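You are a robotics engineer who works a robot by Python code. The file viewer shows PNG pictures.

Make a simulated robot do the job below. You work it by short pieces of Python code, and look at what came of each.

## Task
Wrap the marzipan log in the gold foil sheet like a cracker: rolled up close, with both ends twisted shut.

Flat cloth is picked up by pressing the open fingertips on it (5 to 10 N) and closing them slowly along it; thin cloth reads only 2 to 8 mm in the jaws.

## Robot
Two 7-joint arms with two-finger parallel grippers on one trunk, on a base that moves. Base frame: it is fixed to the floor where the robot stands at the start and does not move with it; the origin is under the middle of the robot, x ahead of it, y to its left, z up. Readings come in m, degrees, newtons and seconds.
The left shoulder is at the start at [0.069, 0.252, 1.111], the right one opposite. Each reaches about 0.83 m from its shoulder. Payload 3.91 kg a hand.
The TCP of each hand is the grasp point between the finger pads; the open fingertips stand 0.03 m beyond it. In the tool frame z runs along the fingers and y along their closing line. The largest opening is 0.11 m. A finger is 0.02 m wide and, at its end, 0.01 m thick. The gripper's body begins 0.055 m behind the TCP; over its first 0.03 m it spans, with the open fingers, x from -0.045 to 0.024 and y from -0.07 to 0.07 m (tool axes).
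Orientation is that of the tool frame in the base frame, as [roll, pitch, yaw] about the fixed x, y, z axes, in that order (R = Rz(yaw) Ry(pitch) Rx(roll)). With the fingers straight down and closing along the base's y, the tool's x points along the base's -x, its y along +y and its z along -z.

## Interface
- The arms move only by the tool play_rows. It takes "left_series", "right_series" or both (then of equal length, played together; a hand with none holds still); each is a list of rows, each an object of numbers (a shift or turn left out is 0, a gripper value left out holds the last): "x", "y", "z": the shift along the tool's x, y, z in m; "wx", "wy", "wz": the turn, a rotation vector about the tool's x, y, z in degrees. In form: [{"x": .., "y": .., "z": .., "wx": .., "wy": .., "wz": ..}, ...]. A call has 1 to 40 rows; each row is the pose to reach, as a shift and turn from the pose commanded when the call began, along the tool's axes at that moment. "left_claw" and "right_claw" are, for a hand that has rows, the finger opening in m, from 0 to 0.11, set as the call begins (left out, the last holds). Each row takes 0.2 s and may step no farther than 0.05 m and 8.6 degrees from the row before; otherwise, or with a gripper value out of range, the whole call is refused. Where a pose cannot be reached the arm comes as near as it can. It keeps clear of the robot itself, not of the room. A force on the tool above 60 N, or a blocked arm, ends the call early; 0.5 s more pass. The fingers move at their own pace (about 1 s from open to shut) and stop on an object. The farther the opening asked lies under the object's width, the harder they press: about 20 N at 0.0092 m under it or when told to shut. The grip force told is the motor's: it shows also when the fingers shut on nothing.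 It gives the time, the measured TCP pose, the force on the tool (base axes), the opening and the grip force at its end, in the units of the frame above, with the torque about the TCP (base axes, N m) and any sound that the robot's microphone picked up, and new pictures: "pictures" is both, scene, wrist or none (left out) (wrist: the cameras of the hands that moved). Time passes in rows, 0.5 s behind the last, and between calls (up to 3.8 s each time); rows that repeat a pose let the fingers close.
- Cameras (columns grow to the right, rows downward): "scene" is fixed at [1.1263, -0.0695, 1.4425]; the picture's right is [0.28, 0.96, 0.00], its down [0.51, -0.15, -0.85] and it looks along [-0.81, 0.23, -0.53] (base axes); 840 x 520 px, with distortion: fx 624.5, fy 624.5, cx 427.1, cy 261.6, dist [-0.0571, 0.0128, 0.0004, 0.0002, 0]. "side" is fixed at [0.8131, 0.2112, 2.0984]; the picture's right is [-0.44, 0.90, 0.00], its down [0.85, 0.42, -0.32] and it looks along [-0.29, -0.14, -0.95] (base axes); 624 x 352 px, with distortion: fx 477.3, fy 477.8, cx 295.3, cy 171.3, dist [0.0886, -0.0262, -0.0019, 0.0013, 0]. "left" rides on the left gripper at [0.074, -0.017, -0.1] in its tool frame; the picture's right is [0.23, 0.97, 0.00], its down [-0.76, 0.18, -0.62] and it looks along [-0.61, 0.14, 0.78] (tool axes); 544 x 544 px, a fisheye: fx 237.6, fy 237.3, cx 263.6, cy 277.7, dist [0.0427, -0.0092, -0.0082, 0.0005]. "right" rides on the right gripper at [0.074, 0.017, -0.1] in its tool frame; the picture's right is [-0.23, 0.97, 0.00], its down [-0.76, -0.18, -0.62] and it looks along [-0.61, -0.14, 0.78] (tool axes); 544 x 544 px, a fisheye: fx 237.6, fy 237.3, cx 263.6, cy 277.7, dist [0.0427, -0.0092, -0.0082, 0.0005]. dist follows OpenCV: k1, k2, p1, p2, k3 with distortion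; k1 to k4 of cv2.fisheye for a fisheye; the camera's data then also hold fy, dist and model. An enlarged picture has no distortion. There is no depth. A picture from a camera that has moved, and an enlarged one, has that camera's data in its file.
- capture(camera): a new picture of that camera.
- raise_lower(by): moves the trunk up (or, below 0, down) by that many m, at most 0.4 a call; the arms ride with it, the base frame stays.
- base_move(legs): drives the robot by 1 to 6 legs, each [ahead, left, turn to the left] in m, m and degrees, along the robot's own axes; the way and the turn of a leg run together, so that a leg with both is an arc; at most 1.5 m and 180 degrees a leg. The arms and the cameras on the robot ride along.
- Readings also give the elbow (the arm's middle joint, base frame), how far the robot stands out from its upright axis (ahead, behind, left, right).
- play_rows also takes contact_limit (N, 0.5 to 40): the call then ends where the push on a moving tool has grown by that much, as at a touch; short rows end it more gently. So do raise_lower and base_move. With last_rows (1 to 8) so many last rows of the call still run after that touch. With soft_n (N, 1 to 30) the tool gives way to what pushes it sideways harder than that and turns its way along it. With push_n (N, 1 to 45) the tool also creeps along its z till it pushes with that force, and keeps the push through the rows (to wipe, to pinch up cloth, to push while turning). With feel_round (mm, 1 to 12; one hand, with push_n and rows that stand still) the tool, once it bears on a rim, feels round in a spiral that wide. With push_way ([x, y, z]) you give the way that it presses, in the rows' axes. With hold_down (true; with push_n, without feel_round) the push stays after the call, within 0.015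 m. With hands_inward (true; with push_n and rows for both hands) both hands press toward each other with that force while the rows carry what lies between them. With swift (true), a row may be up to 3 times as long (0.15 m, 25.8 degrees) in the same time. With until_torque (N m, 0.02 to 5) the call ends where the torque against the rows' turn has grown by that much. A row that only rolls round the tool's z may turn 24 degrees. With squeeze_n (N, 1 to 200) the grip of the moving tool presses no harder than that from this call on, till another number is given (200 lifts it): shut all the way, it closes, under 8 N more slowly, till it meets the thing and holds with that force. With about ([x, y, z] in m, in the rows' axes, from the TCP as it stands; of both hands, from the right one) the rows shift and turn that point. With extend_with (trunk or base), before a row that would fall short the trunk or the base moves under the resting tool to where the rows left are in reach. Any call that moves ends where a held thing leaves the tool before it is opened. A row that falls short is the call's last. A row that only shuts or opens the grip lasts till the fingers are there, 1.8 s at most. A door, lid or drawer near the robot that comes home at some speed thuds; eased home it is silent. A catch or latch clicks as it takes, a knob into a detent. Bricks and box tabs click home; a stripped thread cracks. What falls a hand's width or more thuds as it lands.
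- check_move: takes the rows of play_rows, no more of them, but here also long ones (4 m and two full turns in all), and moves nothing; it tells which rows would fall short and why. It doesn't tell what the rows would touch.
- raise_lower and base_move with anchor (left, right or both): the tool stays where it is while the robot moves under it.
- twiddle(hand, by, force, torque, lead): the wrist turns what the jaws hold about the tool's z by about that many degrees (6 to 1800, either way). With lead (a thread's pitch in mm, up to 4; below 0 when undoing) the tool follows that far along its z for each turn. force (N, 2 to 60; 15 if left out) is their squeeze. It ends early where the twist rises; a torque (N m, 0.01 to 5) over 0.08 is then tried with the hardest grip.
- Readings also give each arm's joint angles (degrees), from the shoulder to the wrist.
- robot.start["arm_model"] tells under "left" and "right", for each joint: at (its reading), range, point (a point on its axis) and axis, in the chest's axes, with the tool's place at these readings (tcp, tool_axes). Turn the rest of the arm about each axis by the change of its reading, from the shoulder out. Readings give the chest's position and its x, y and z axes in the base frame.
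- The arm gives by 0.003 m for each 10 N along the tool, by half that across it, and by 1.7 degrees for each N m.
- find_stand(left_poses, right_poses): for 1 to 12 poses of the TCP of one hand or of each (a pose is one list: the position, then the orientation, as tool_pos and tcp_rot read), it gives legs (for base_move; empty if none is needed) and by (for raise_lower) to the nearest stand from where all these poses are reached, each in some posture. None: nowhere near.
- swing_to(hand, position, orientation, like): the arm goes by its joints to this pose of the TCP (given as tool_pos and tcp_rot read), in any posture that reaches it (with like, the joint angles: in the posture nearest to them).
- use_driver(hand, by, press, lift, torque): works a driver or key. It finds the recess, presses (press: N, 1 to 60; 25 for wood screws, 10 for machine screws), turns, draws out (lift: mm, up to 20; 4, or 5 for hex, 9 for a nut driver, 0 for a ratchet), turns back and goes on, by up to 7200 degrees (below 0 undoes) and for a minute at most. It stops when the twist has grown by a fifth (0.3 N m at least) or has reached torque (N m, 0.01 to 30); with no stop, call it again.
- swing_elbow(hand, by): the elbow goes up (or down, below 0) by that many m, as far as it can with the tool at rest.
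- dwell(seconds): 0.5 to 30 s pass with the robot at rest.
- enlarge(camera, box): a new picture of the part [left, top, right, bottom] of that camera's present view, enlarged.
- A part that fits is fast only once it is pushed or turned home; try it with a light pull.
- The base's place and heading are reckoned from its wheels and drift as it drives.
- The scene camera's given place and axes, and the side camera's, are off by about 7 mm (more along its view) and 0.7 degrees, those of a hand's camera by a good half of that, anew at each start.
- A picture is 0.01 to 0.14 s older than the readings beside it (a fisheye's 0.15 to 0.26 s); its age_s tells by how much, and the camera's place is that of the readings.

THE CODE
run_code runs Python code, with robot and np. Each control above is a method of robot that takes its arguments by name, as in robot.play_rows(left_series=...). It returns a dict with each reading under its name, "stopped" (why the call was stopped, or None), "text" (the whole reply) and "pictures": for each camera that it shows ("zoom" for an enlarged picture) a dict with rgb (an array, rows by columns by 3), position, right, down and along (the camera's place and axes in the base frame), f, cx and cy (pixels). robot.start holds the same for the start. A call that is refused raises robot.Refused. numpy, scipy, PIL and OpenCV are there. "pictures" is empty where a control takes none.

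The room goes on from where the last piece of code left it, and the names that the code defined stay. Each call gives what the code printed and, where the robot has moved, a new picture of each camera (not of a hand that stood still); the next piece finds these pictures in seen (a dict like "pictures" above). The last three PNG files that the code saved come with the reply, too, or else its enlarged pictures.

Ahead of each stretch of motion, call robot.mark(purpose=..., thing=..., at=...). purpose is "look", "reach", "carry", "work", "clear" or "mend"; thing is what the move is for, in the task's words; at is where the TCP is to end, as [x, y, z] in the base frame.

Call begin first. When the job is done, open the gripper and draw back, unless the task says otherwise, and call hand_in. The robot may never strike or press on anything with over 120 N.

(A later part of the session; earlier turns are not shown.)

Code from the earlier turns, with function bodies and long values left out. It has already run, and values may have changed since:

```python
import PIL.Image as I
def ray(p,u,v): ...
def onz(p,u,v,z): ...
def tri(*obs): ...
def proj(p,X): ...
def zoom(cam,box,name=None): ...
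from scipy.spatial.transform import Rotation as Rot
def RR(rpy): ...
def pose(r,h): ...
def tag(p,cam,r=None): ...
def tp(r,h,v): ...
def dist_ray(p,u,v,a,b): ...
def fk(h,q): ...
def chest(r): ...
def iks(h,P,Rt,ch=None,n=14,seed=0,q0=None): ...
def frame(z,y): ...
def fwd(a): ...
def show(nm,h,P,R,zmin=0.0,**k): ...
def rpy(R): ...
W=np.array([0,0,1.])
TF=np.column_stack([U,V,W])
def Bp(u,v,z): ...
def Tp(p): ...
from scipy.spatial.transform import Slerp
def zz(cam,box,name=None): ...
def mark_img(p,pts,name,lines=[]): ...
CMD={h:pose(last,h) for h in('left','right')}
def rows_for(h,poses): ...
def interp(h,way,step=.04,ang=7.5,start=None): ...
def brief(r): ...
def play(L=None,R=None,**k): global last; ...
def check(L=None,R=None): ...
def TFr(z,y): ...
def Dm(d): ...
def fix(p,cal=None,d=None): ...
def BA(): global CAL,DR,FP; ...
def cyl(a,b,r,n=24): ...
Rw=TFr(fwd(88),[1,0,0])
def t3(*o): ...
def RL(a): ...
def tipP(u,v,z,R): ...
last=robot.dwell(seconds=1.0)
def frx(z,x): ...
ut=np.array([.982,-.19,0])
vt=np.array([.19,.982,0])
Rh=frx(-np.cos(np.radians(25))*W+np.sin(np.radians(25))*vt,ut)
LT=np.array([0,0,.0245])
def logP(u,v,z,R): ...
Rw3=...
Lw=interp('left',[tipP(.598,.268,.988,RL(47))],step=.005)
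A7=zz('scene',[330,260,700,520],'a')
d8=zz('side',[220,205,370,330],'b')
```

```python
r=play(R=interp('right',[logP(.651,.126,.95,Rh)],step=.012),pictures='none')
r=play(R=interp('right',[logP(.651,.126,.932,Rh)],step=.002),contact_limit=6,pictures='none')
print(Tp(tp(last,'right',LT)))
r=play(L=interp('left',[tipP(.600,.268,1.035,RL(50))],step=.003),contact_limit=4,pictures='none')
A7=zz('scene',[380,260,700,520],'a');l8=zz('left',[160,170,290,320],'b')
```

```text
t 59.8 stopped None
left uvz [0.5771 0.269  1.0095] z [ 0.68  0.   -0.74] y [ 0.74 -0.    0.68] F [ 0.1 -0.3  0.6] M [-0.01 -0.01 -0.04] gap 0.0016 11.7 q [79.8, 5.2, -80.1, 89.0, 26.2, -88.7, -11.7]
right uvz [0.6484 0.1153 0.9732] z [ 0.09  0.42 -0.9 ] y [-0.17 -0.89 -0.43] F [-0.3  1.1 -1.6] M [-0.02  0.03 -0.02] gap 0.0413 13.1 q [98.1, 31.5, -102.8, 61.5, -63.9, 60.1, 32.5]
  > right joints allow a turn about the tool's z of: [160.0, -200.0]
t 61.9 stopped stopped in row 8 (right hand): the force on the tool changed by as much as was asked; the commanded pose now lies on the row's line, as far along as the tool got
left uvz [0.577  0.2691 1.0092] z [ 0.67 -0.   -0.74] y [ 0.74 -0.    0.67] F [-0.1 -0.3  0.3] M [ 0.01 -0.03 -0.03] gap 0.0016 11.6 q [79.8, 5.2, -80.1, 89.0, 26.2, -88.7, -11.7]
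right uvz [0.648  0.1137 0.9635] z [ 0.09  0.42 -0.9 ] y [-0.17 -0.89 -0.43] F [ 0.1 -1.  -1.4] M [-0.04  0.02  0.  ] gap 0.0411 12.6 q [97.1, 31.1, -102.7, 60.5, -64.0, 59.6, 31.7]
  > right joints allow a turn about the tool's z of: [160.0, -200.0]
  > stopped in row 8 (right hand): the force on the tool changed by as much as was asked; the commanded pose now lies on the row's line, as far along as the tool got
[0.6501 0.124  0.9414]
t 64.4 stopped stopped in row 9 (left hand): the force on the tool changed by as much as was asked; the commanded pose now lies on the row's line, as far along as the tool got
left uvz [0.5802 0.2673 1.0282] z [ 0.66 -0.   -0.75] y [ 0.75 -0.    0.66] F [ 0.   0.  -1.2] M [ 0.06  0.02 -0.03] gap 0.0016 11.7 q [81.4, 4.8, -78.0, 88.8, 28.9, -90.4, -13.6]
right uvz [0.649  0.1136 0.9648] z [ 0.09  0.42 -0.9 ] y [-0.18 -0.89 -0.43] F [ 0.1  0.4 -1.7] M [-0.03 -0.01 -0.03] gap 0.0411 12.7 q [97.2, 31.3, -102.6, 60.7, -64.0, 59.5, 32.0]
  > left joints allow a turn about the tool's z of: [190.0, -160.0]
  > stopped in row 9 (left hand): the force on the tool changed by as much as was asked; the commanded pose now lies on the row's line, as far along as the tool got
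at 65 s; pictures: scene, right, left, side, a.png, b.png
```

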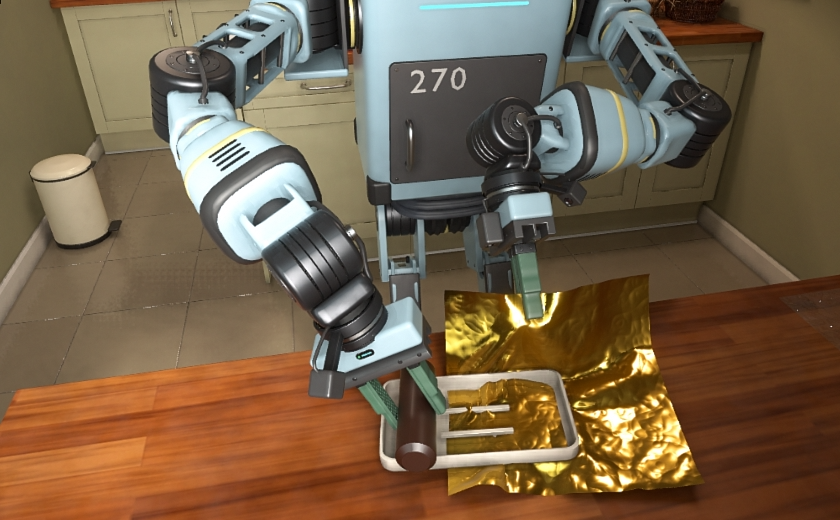

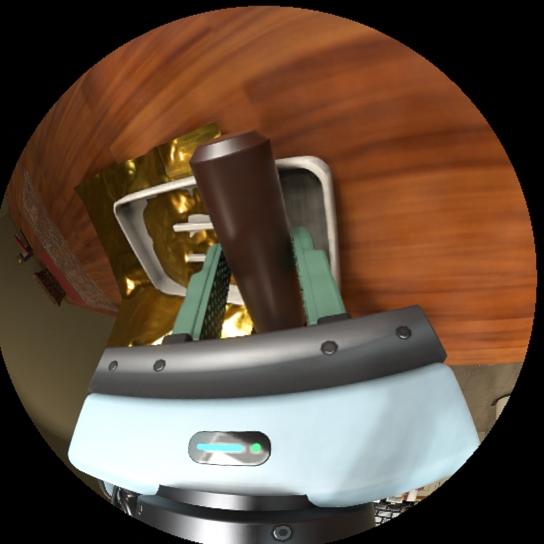

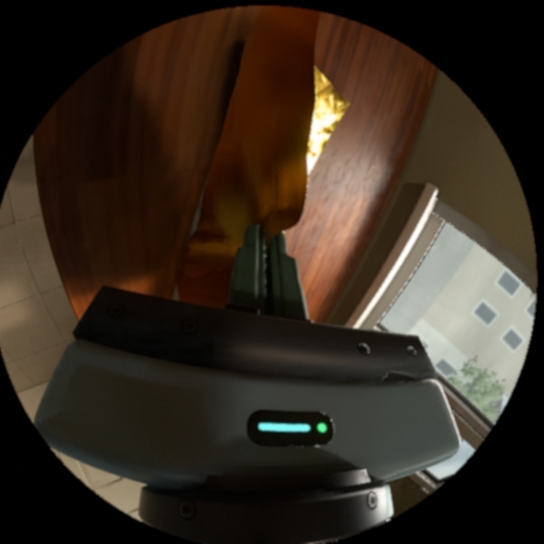

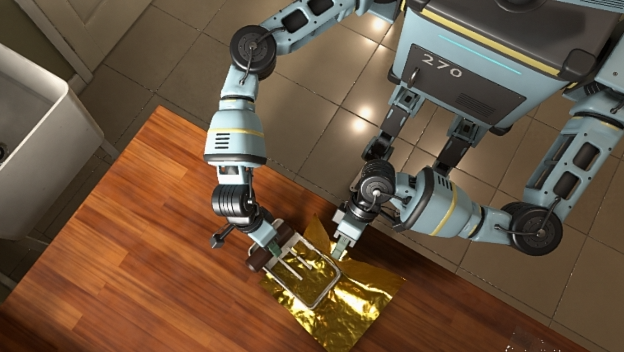

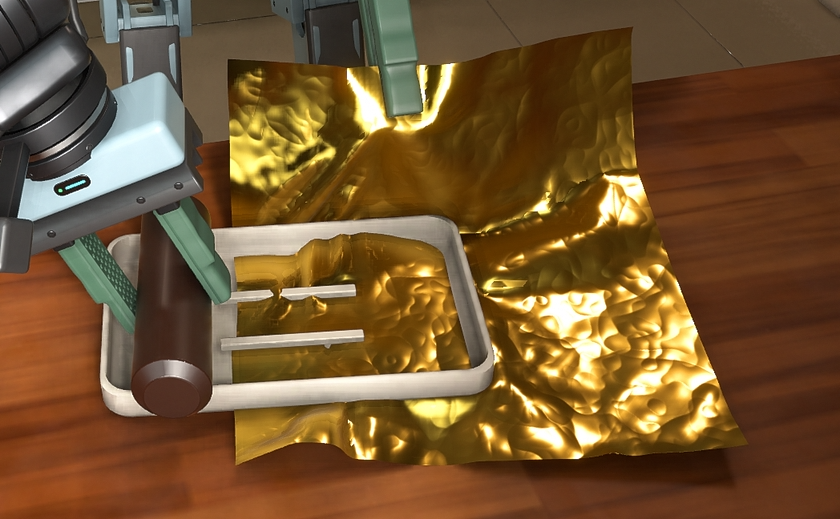

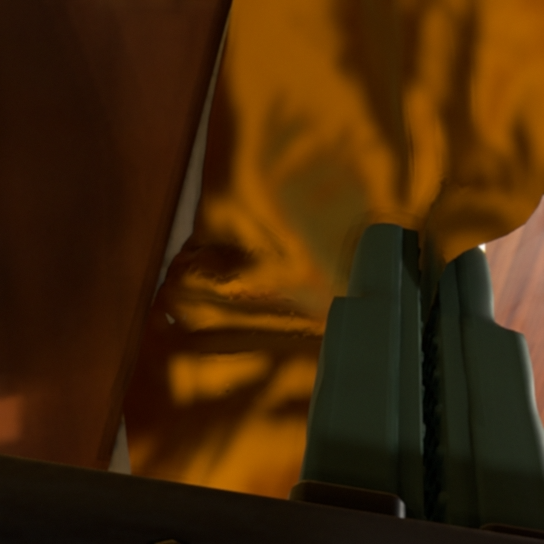

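```python
A8=zz('scene',[440,350,600,480],'a');r8=zz('right',[95,160,245,320],'b');l8=zz('left',[165,205,245,305],'c')
```

```text
at 65 s; pictures: a.png, b.png, c.png
```

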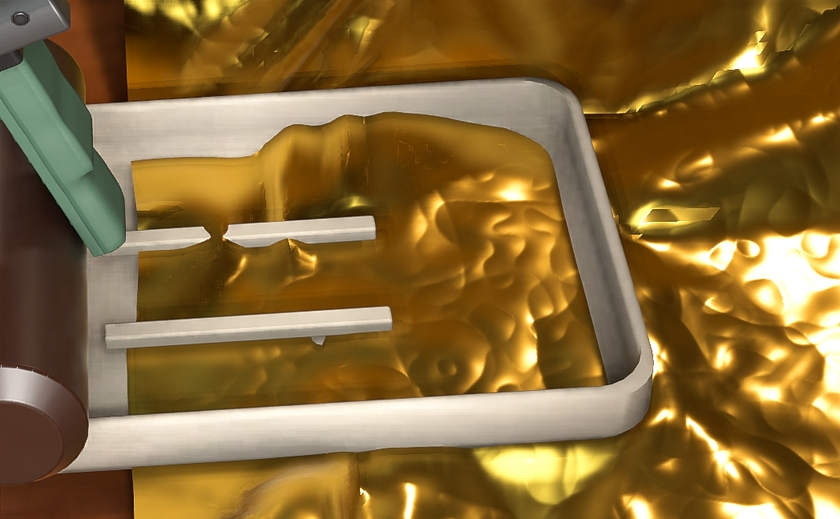

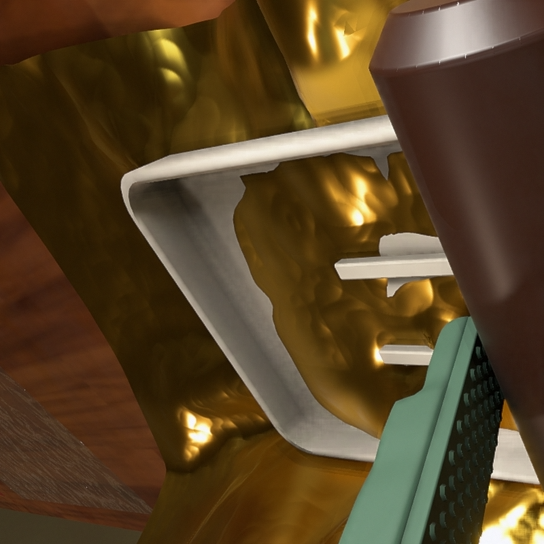

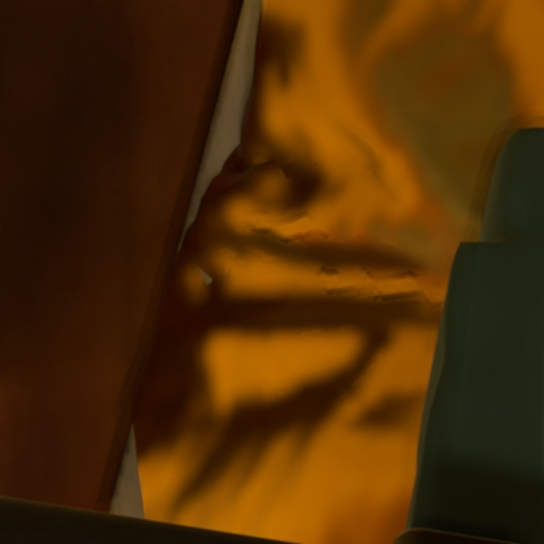

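```python
def dn(h): return list(map(float,CMD[h][1].T@np.array([0,0,-1.])))
r=play(L=interp('left',[tipP(.575,.274,.98,RL(44)),tipP(.552,.280,.955,RL(37))],step=.008),pictures='none')
r=play(R=[CMD['right']]*4,push_n=8,push_way=dn('right'),hold_down=True,pictures='none')
r=play(L=interp('left',[tipP(.527,.297,.955,RL(35))],step=.002),contact_limit=6,pictures='none')
A8=zz('scene',[380,290,700,520],'a');l8=zz('left',[160,170,290,320],'b')
```

```text
t 67.2 stopped None
left uvz [0.5286 0.282  0.9736] z [ 0.8 -0.  -0.6] y [0.6 0.  0.8] F [-0.5 -0.  -0.1] M [-0.02  0.01  0.02] gap 0.0016 11.8 q [73.9, 9.2, -88.3, 101.3, 9.7, -92.3, -1.2]
right uvz [0.6491 0.1137 0.9651] z [ 0.09  0.42 -0.9 ] y [-0.18 -0.89 -0.43] F [ 0.5  0.3 -1.8] M [0.03 0.01 0.  ] gap 0.0411 12.9 q [97.2, 31.2, -102.6, 60.7, -64.0, 59.5, 32.0]
  > left joints allow a turn about the tool's z of: [210.0, -160.0]
t 68.4 stopped None
left uvz [0.5268 0.2815 0.9732] z [ 0.8 -0.  -0.6] y [ 0.6 -0.   0.8] F [ 0.9 -0.2 -0.1] M [-0.01 -0.    0.01] gap 0.0016 12.7 q [73.9, 9.2, -88.3, 101.3, 9.7, -92.3, -1.2]
right uvz [0.6509 0.1132 0.9577] z [ 0.09  0.42 -0.9 ] y [-0.17 -0.88 -0.43] F [0.3 1.3 0.4] M [0.   0.   0.03] gap 0.0405 11.7 q [96.3, 30.9, -102.5, 60.1, -64.1, 58.9, 31.4]
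  > left_mean force: [-0.12, 0.11, -0.09]
  > right_mean force: [-0.07, 0.11, -0.38]
  > right_still pressing with: 8
  > right joints allow a turn about the tool's z of: [160.0, -200.0]
t 71.7 stopped stopped in row 14 (left hand): the force on the tool changed by as much as was asked; the commanded pose now lies on the row's line, as far along as the tool got
left uvz [0.5081 0.2956 0.9721] z [ 0.81 -0.   -0.58] y [0.58 0.   0.81] F [ 0.3 -1.4  0.6] M [0.01 0.   0.  ] gap 0.0016 12.5 q [72.7, 11.6, -89.6, 106.5, 6.9, -94.8, 0.4]
right uvz [0.6494 0.1151 0.9542] z [ 0.09  0.43 -0.9 ] y [-0.17 -0.88 -0.44] F [-0.8  2.4  5.6] M [0.11 0.02 0.02] gap 0.0405 11.7 q [95.8, 30.8, -102.3, 59.7, -63.9, 58.6, 30.9]
  > right_still pressing with: 8
  > left joints allow a turn about the tool's z of: [210.0, -170.0]
  > stopped in row 14 (left hand): the force on the tool changed by as much as was asked; the commanded pose now lies on the row's line, as far along as the tool got
at 72 s; pictures: scene, right, left, side, a.png, b.png
```

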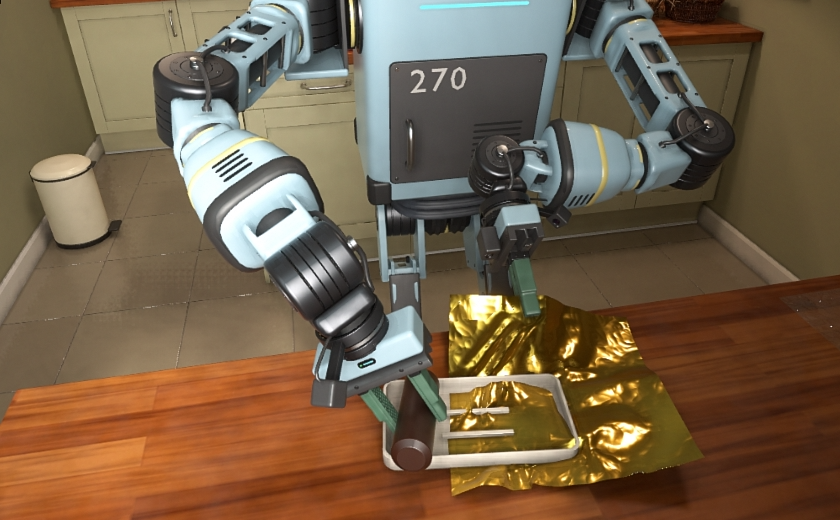

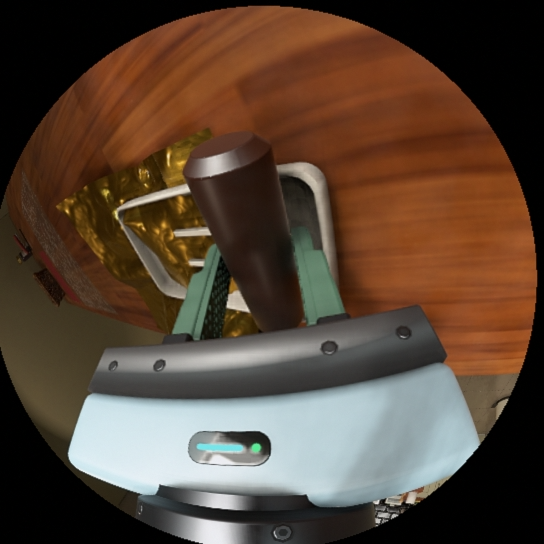

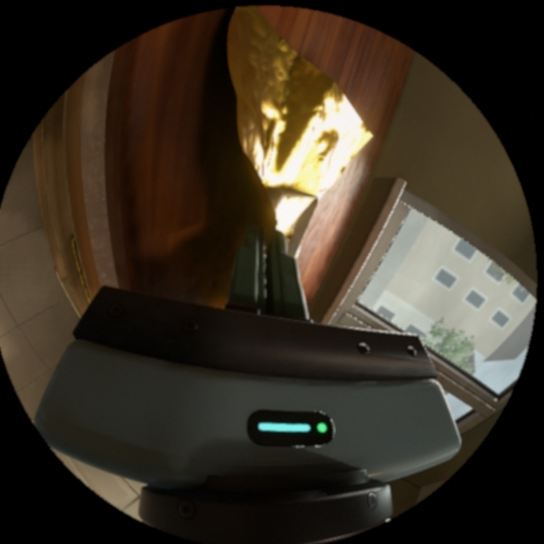

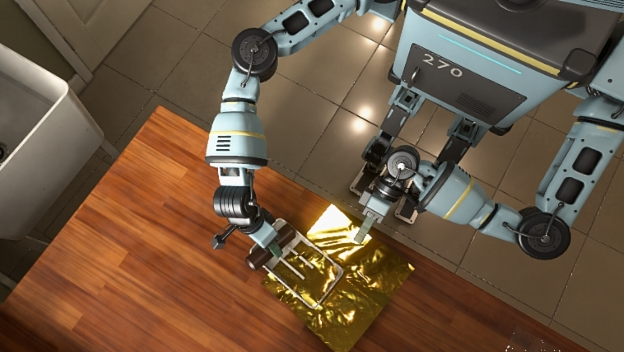

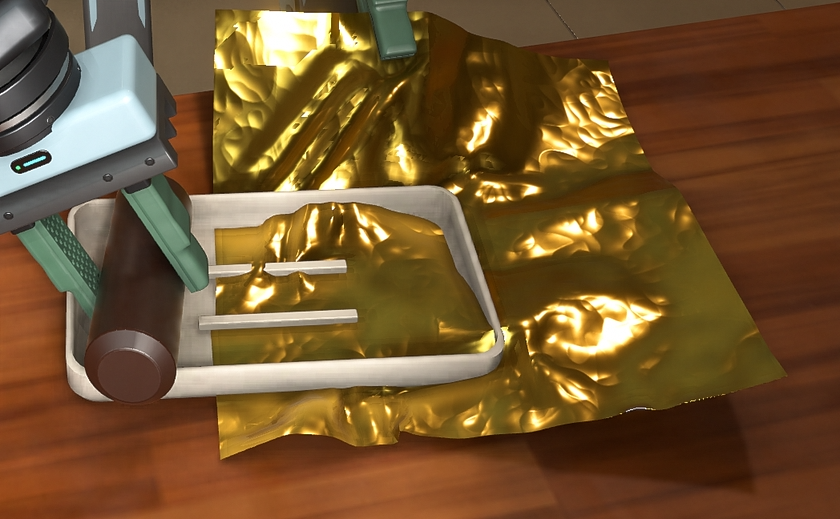

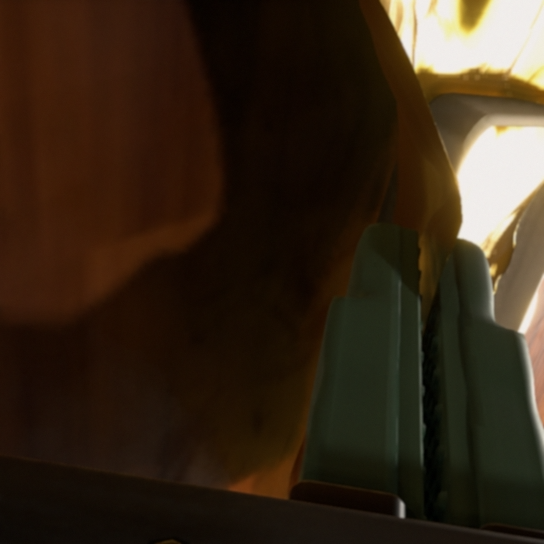

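```python
A8=zz('scene',[430,350,570,460],'a');d8=zz('side',[260,205,345,290],'b');r8=zz('right',[95,160,275,340],'c')
```

```text
at 72 s; pictures: a.png, b.png, c.png
```

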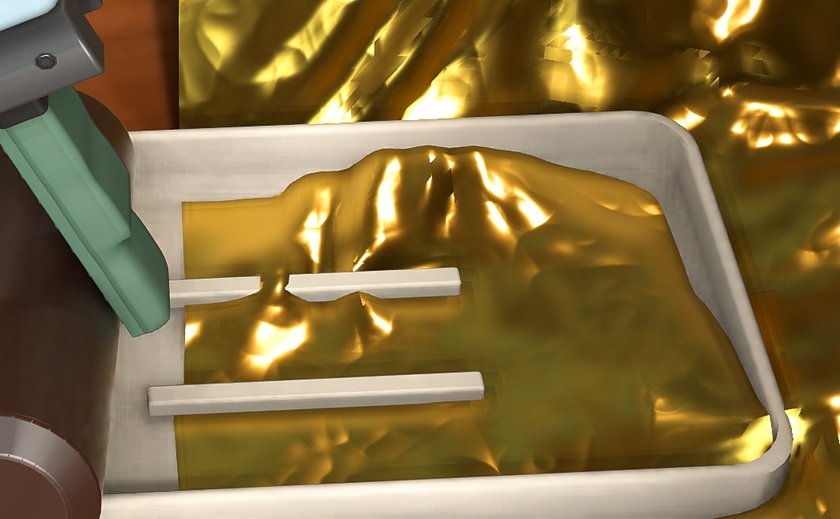

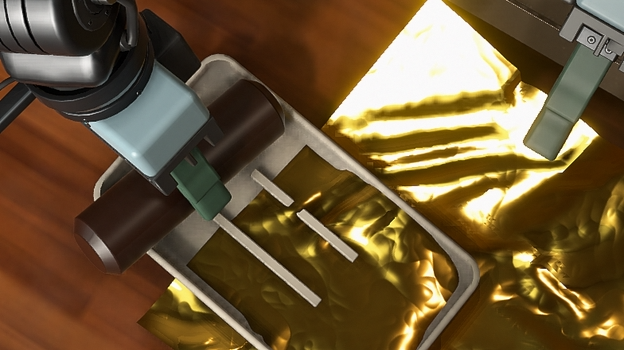

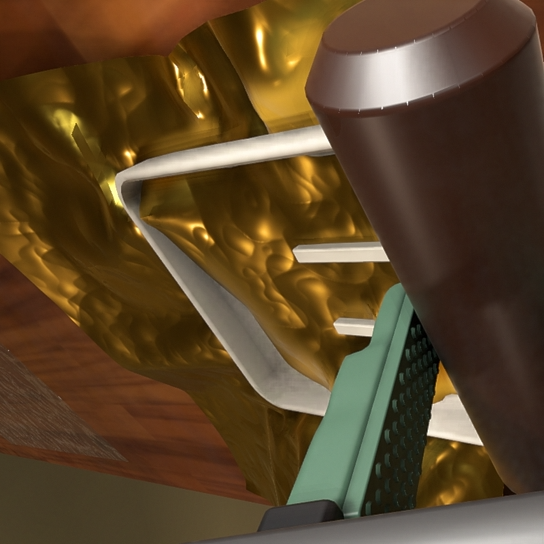

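```python
A9=zz('scene',[380,270,700,520],'a');d9=zz('side',[235,195,420,352],'b')
print('nr',t3((A8,179,0),(d8,442,0)) if 0 else '')
print('edge at inner near wall',t3((A8,183,203),(d8,304,146)))
print('rail near left end',t3((A8,459,270),(d8,357,254)),'far rail left',t3((A8,482,375),(d8,320,298)))
print('edge outside wall',Tp(onz(fix(d8),322,130,.905)),'far right',Tp(onz(fix(d8),137,320,.905)))
```

```text
nr 
edge at inner near wall (array([0.5979, 0.1736, 0.9066]), [0.0001, 0.0001])
rail near left end (array([0.6377, 0.2338, 0.9091]), [0.0003, 0.0003]) far rail left (array([0.6709, 0.2282, 0.9089]), [0.0005, 0.0005])
edge outside wall [0.5838 0.1779 0.905 ] far right [0.7362 0.1419 0.905 ]
at 72 s; pictures: a.png, b.png
```

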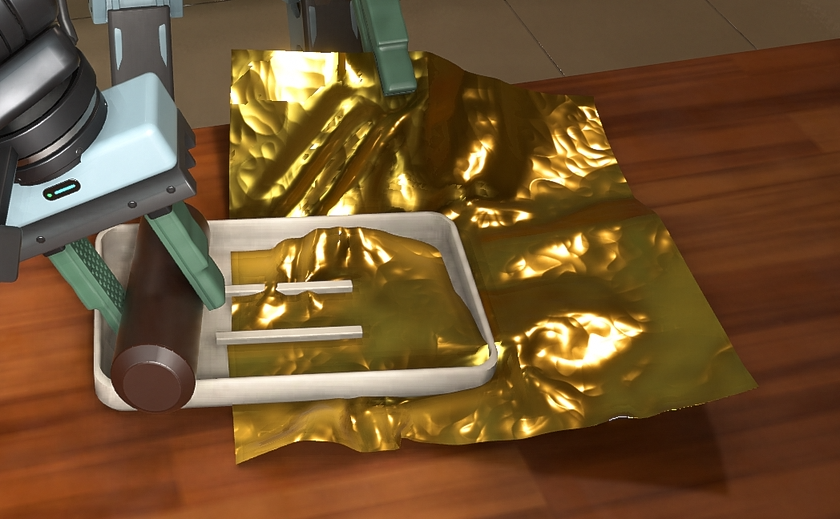

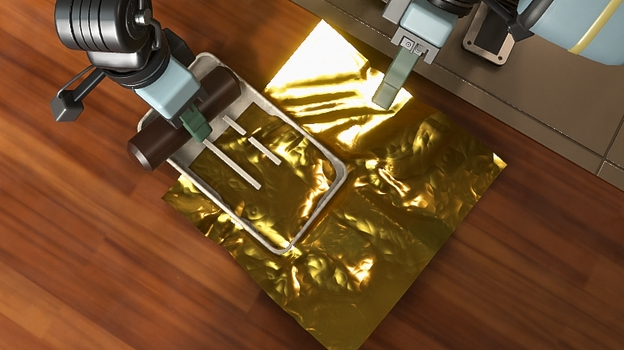

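```python
r=play(L=interp('left',[tipP(.528,.294,.935,RL(33)),tipP(.527,.294,.914,RL(30))],step=.006),pictures='none')
A8=zz('scene',[400,300,720,520],'a');r8=zz('right',[60,120,275,340],'c')
```

```text
t 74.0 stopped None
left uvz [0.5011 0.2932 0.9292] z [ 0.87  0.   -0.5 ] y [ 0.5  -0.    0.87] F [0.2 0.2 0.4] M [ 0.01  0.   -0.03] gap 0.0016 12.0 q [68.6, 10.5, -95.6, 102.5, -4.2, -92.6, 5.3]
right uvz [0.6496 0.1149 0.9542] z [ 0.09  0.43 -0.9 ] y [-0.17 -0.88 -0.44] F [-0.9  1.6  5.1] M [0.08 0.04 0.02] gap 0.0405 11.1 q [95.8, 30.8, -102.3, 59.6, -63.9, 58.6, 31.0]
  > right_still pressing with: 8
  > left joints allow a turn about the tool's z of: [180.0, -180.0]
at 74 s; pictures: scene, left, side, a.png, c.png
```

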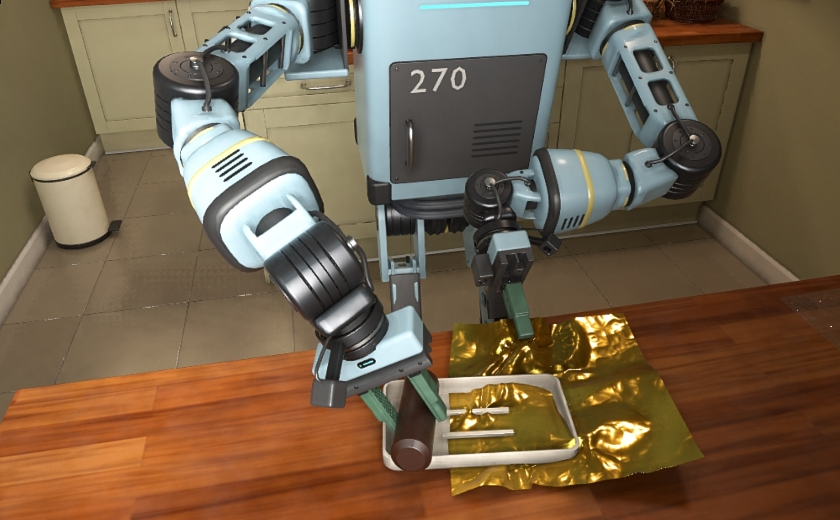

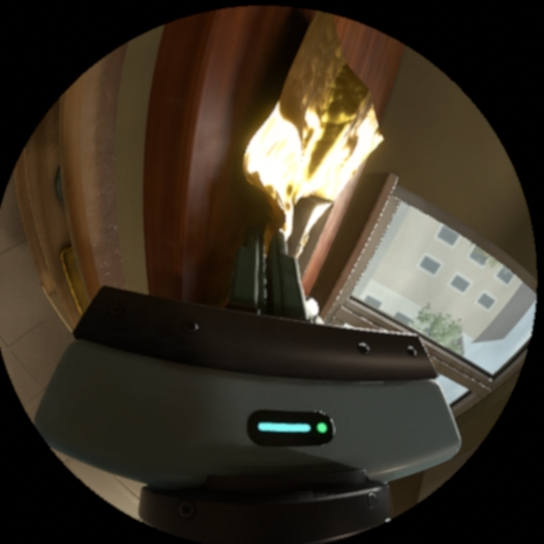

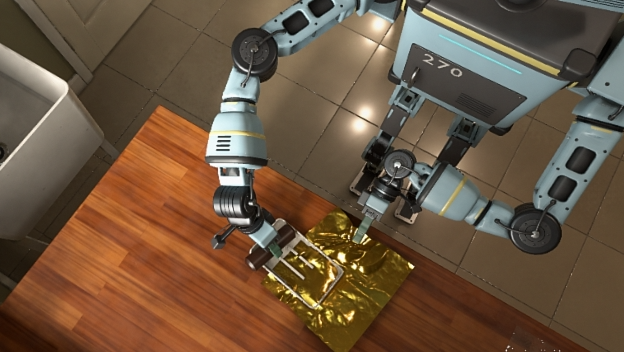

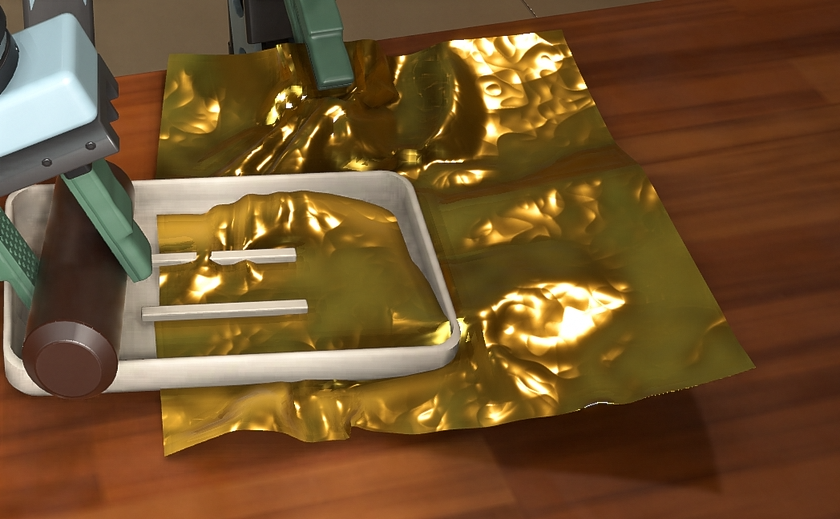

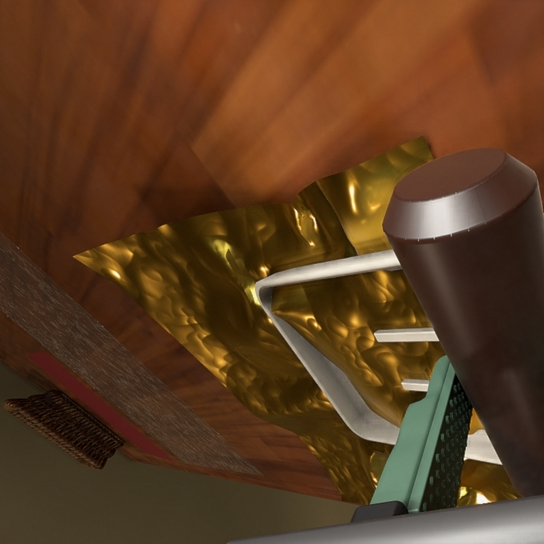

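```python
r=play(L=interp('left',[tipP(.535,.285,.955,RL(38)),tipP(.56,.27,.99,RL(52)),tipP(.585,.26,1.003,RL(60))],step=.01),pictures='none')
r=play(L=interp('left',[tipP(.61,.25,1.05,RL(64))],step=.003),contact_limit=5,pictures='none')
A8=zz('scene',[400,260,720,520],'a');l8=zz('left',[140,150,290,320],'b')
```

```text
t 77.7 stopped None
left uvz [0.5717 0.2581 1.028 ] z [ 0.5   0.01 -0.87] y [0.87 0.   0.5 ] F [-0.1  1.6 -3.4] M [ 0.09  0.05 -0.03] gap 0.0016 11.6 q [80.8, 1.0, -72.5, 82.6, 37.3, -94.7, -18.8]
right uvz [0.6503 0.1136 0.9547] z [ 0.09  0.42 -0.9 ] y [-0.18 -0.88 -0.43] F [-1.7 -2.2  6.8] M [0.01 0.06 0.04] gap 0.0406 11.8 q [95.8, 30.7, -102.3, 59.3, -63.9, 59.0, 30.8]
  > right_still pressing with: 8
  > left joints allow a turn about the tool's z of: [170.0, -150.0]
t 82.3 stopped None
left uvz [0.5982 0.247  1.0769] z [ 0.44  0.01 -0.9 ] y [0.9  0.   0.44] F [-0.6  0.7 -4.2] M [0.04 0.03 0.  ] gap 0.0016 12.3 q [87.0, -4.1, -67.6, 70.9, 43.3, -96.3, -25.8]
right uvz [0.6509 0.1134 0.9643] z [ 0.1   0.42 -0.9 ] y [-0.18 -0.88 -0.44] F [-0.2 -1.   6.1] M [ 0.06 -0.02 -0.13] gap 0.0406 12.4 q [96.8, 31.2, -102.3, 60.3, -64.0, 59.3, 31.8]
  > right_still pressing with: 8
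  > left joints allow a turn about the tool's z of: [160.0, -160.0]
at 84 s; pictures: scene, right, left, side, a.png, b.png
```

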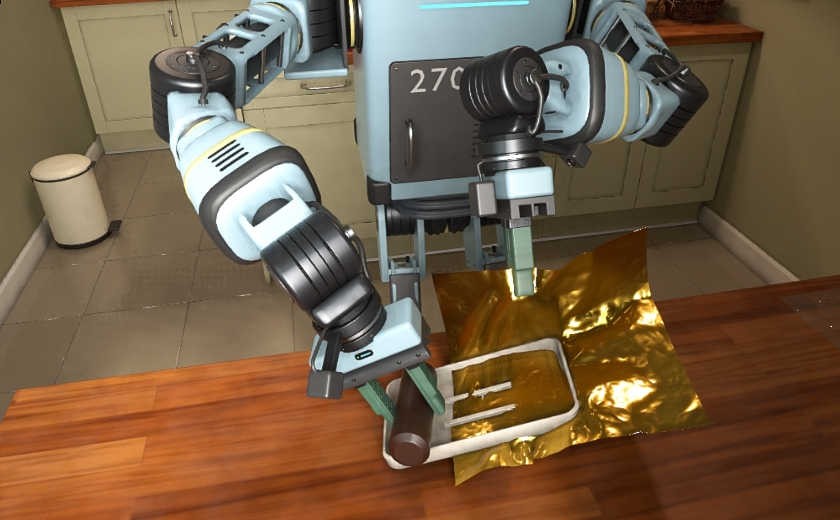

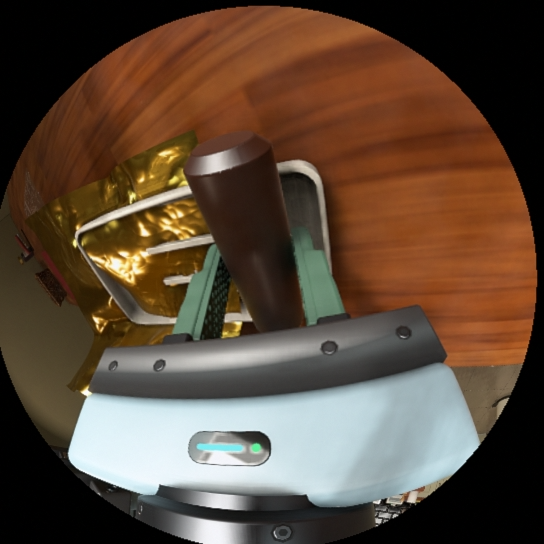

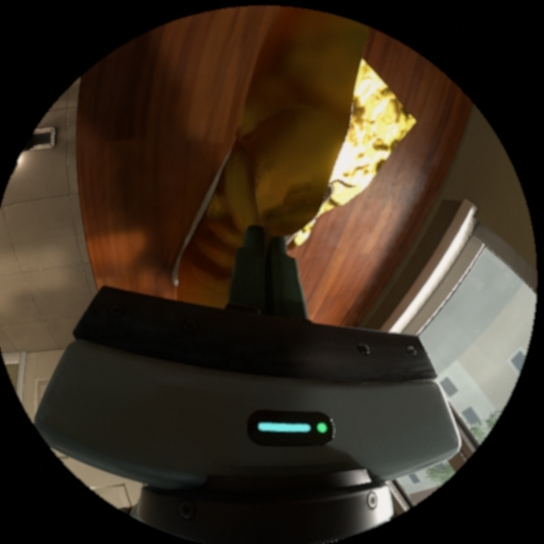

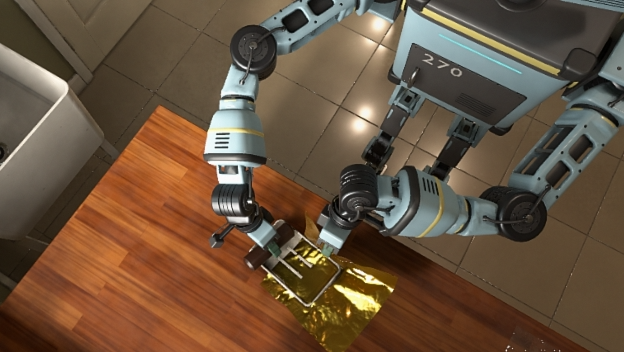

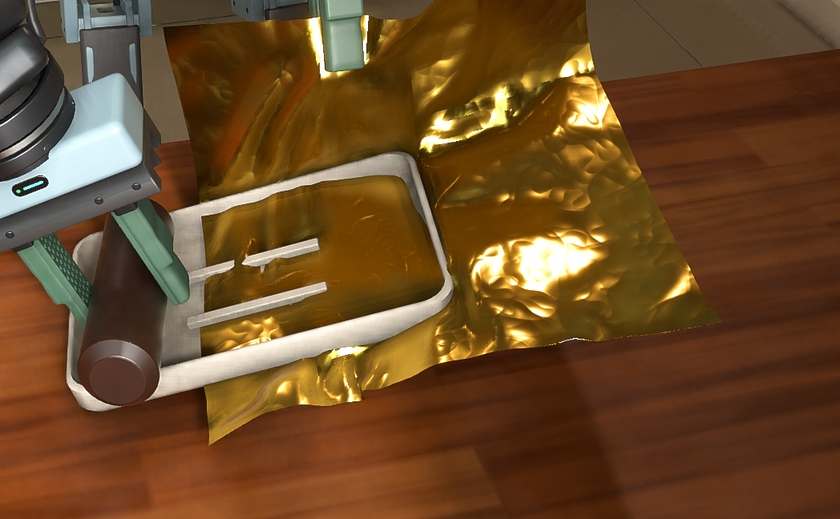

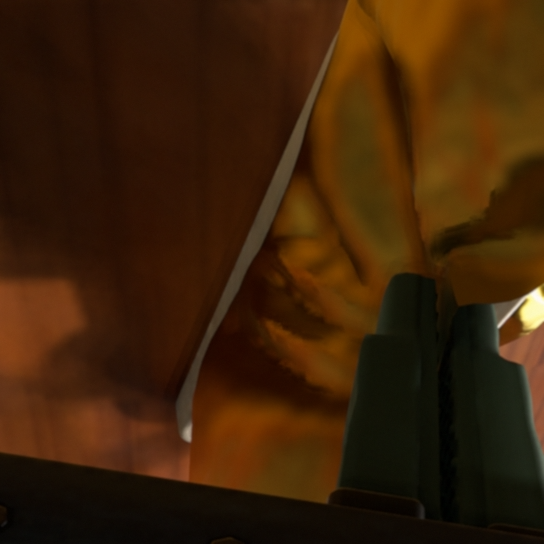

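```python
B1=zz('scene',[440,325,600,460],'a')
last=robot.dwell(seconds=3);brief(last)
B2=zz('scene',[440,325,600,460],'b');r8=zz('right',[60,180,230,340],'c')
```

```text
t 92.4 stopped None
left uvz [0.598  0.2474 1.077 ] z [ 0.44  0.01 -0.9 ] y [0.9  0.   0.44] F [ 0.8  0.3 -2.8] M [ 0.05  0.04 -0.01] gap 0.0016 11.8 q [87.0, -4.1, -67.6, 71.0, 43.3, -96.3, -25.8]
right uvz [0.6506 0.1136 0.964 ] z [ 0.09  0.43 -0.9 ] y [-0.17 -0.88 -0.44] F [-1.1 -1.6  6.1] M [ 0.05 -0.02 -0.02] gap 0.0406 11.7 q [96.8, 31.2, -102.3, 60.3, -64.1, 59.4, 31.7]
  > left_mean force: [-0.11, 0.62, -2.83]
  > right_mean force: [-0.52, -1.62, 6.0]
  > right_still pressing with: 8
at 94 s; pictures: scene, side, a.png, b.png, c.png
```

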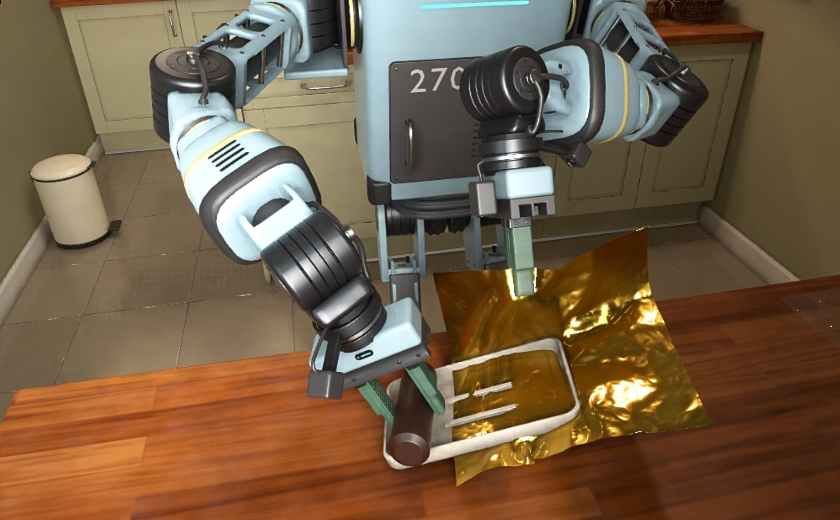

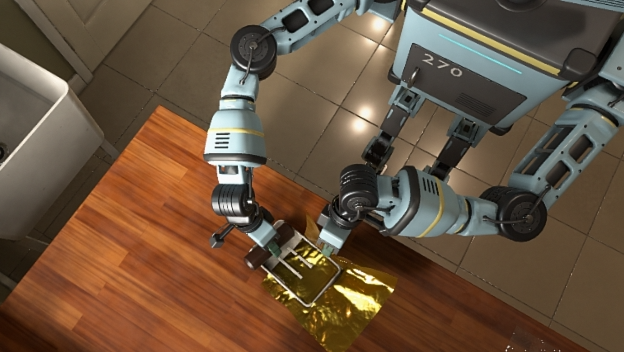

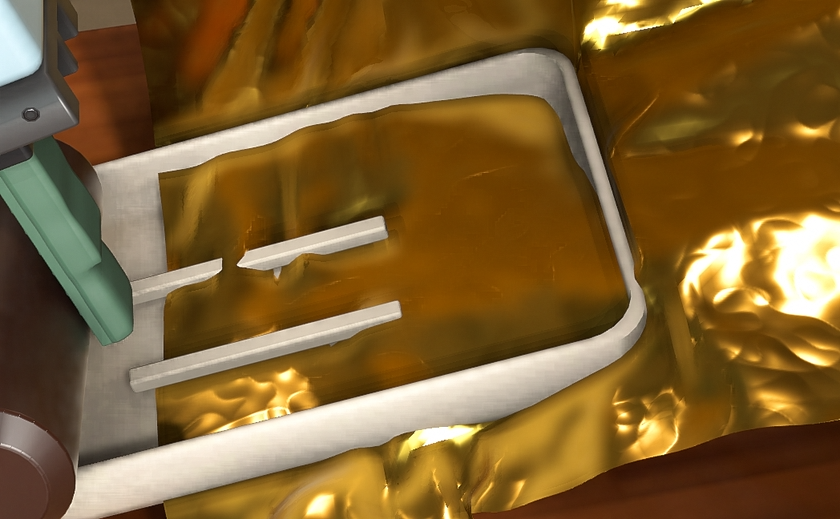

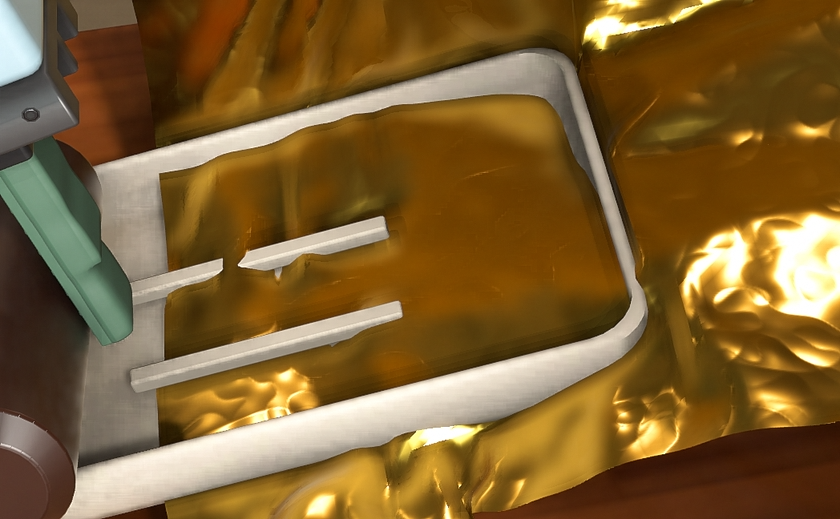

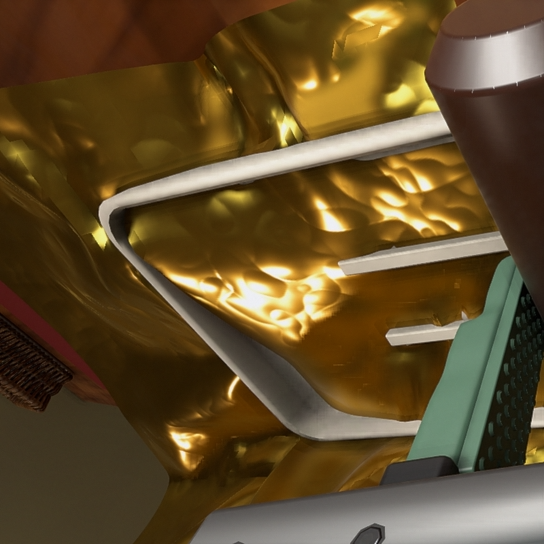

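```python
def gam(p,name,g=.5):
    I.fromarray((255*(p['rgb']/255.)**g).astype(np.uint8)).save(name+'.png')
l8=zz('left',[170,100,300,230]);gam(l8,'a')
l9=zz('left',[155,185,275,305]);gam(l9,'b')
B3=zz('scene',[430,260,610,400]);gam(B3,'c',.7)
```

```text
at 100 s; pictures: a.png, b.png, c.png
```

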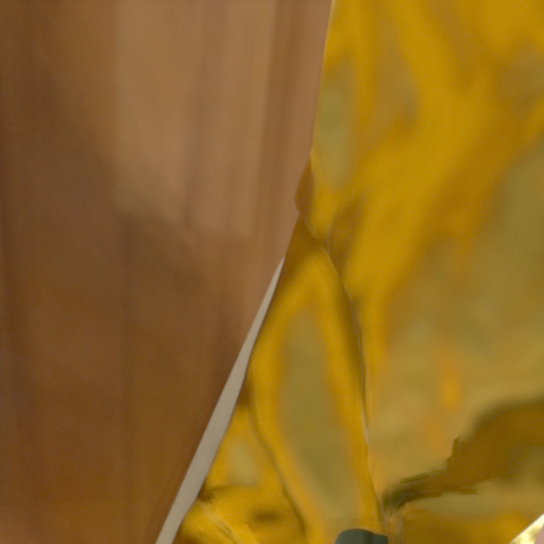

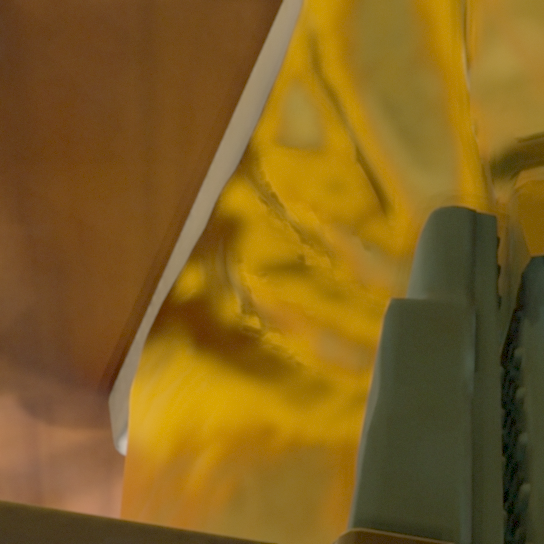

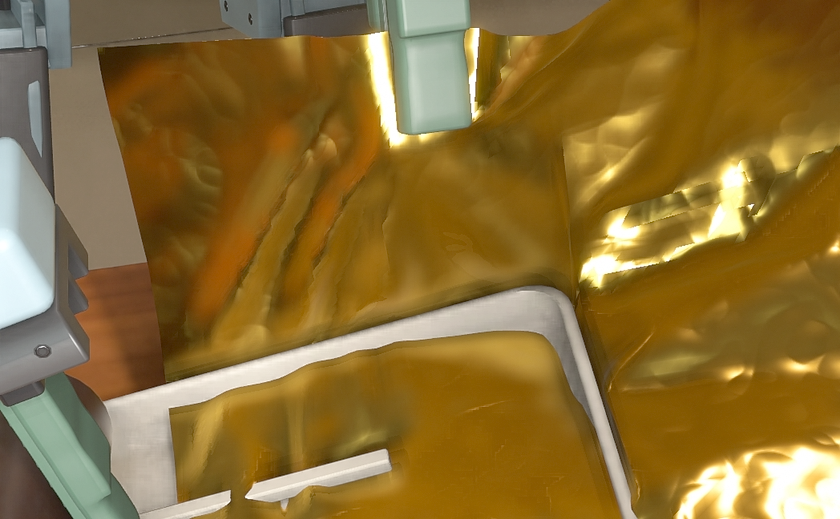

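```python
r=play(L=interp('left',[tipP(.585,.262,1.003,RL(56)),tipP(.565,.275,.975,RL(46))],step=.007),pictures='none')
CMD['right']=pose(last,'right');p0,R0=CMD['right']
LT=np.array([0,0,.0155])
Rp=frx([0,0,-1],[1,0,0])
robot.mark(purpose='mend',thing='marzipan log, parked to free the hand',at=list(map(float,logP(.64,-.03,.921,Rp)[0])))
r=play(R=interp('right',[(p0+[0,0,.025],R0,.013),logP(.645,.03,.975,Slerp([0,1],Rot.from_matrix([R0,Rp]))(.8).as_matrix())+(.025,),logP(.64,-.02,.94,Rp)+(.02,)]),pictures='none')
A8=zz('scene',[270,290,720,520],'a');r8=zz('right',[170,100,350,340],'b')
```

```text
t 108.1 stopped None
left uvz [0.5463 0.2724 0.9969] z [ 0.69  0.   -0.72] y [0.72 0.   0.69] F [ 0.  -0.3 -0.2] M [0.01 0.01 0.  ] gap 0.0016 11.2 q [76.5, 6.7, -81.2, 96.1, 21.6, -92.9, -8.1]
right uvz [0.65   0.1143 0.9528] z [ 0.09  0.43 -0.9 ] y [-0.17 -0.88 -0.44] F [-0.1 -0.8  5.5] M [0.04 0.   0.02] gap 0.0406 11.5 q [95.7, 30.7, -102.2, 59.5, -64.2, 58.6, 30.9]
  > right_still pressing with: 8
  > left joints allow a turn about the tool's z of: [210.0, -150.0]
t 110.4 stopped None
left uvz [0.5467 0.2723 0.997 ] z [ 0.69  0.   -0.72] y [0.72 0.   0.69] F [ 0.4  0.4 -0.1] M [ 0.01 -0.01 -0.03] gap 0.0016 11.8 q [76.5, 6.6, -81.2, 96.2, 21.6, -93.0, -8.2]
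right uvz [ 0.6399 -0.0194  0.9517] z [-0. -0. -1.] y [-0. -1.  0.] F [-0.1 -0.4 -2.3] M [0.03 0.01 0.  ] gap 0.0406 11.5 q [101.4, 32.9, -111.6, 55.5, -77.6, 72.1, 20.6]
  > right joints allow a turn about the tool's z of: [150.0, -190.0]
at 110 s; pictures: scene, right, left, side, a.png, b.png
```

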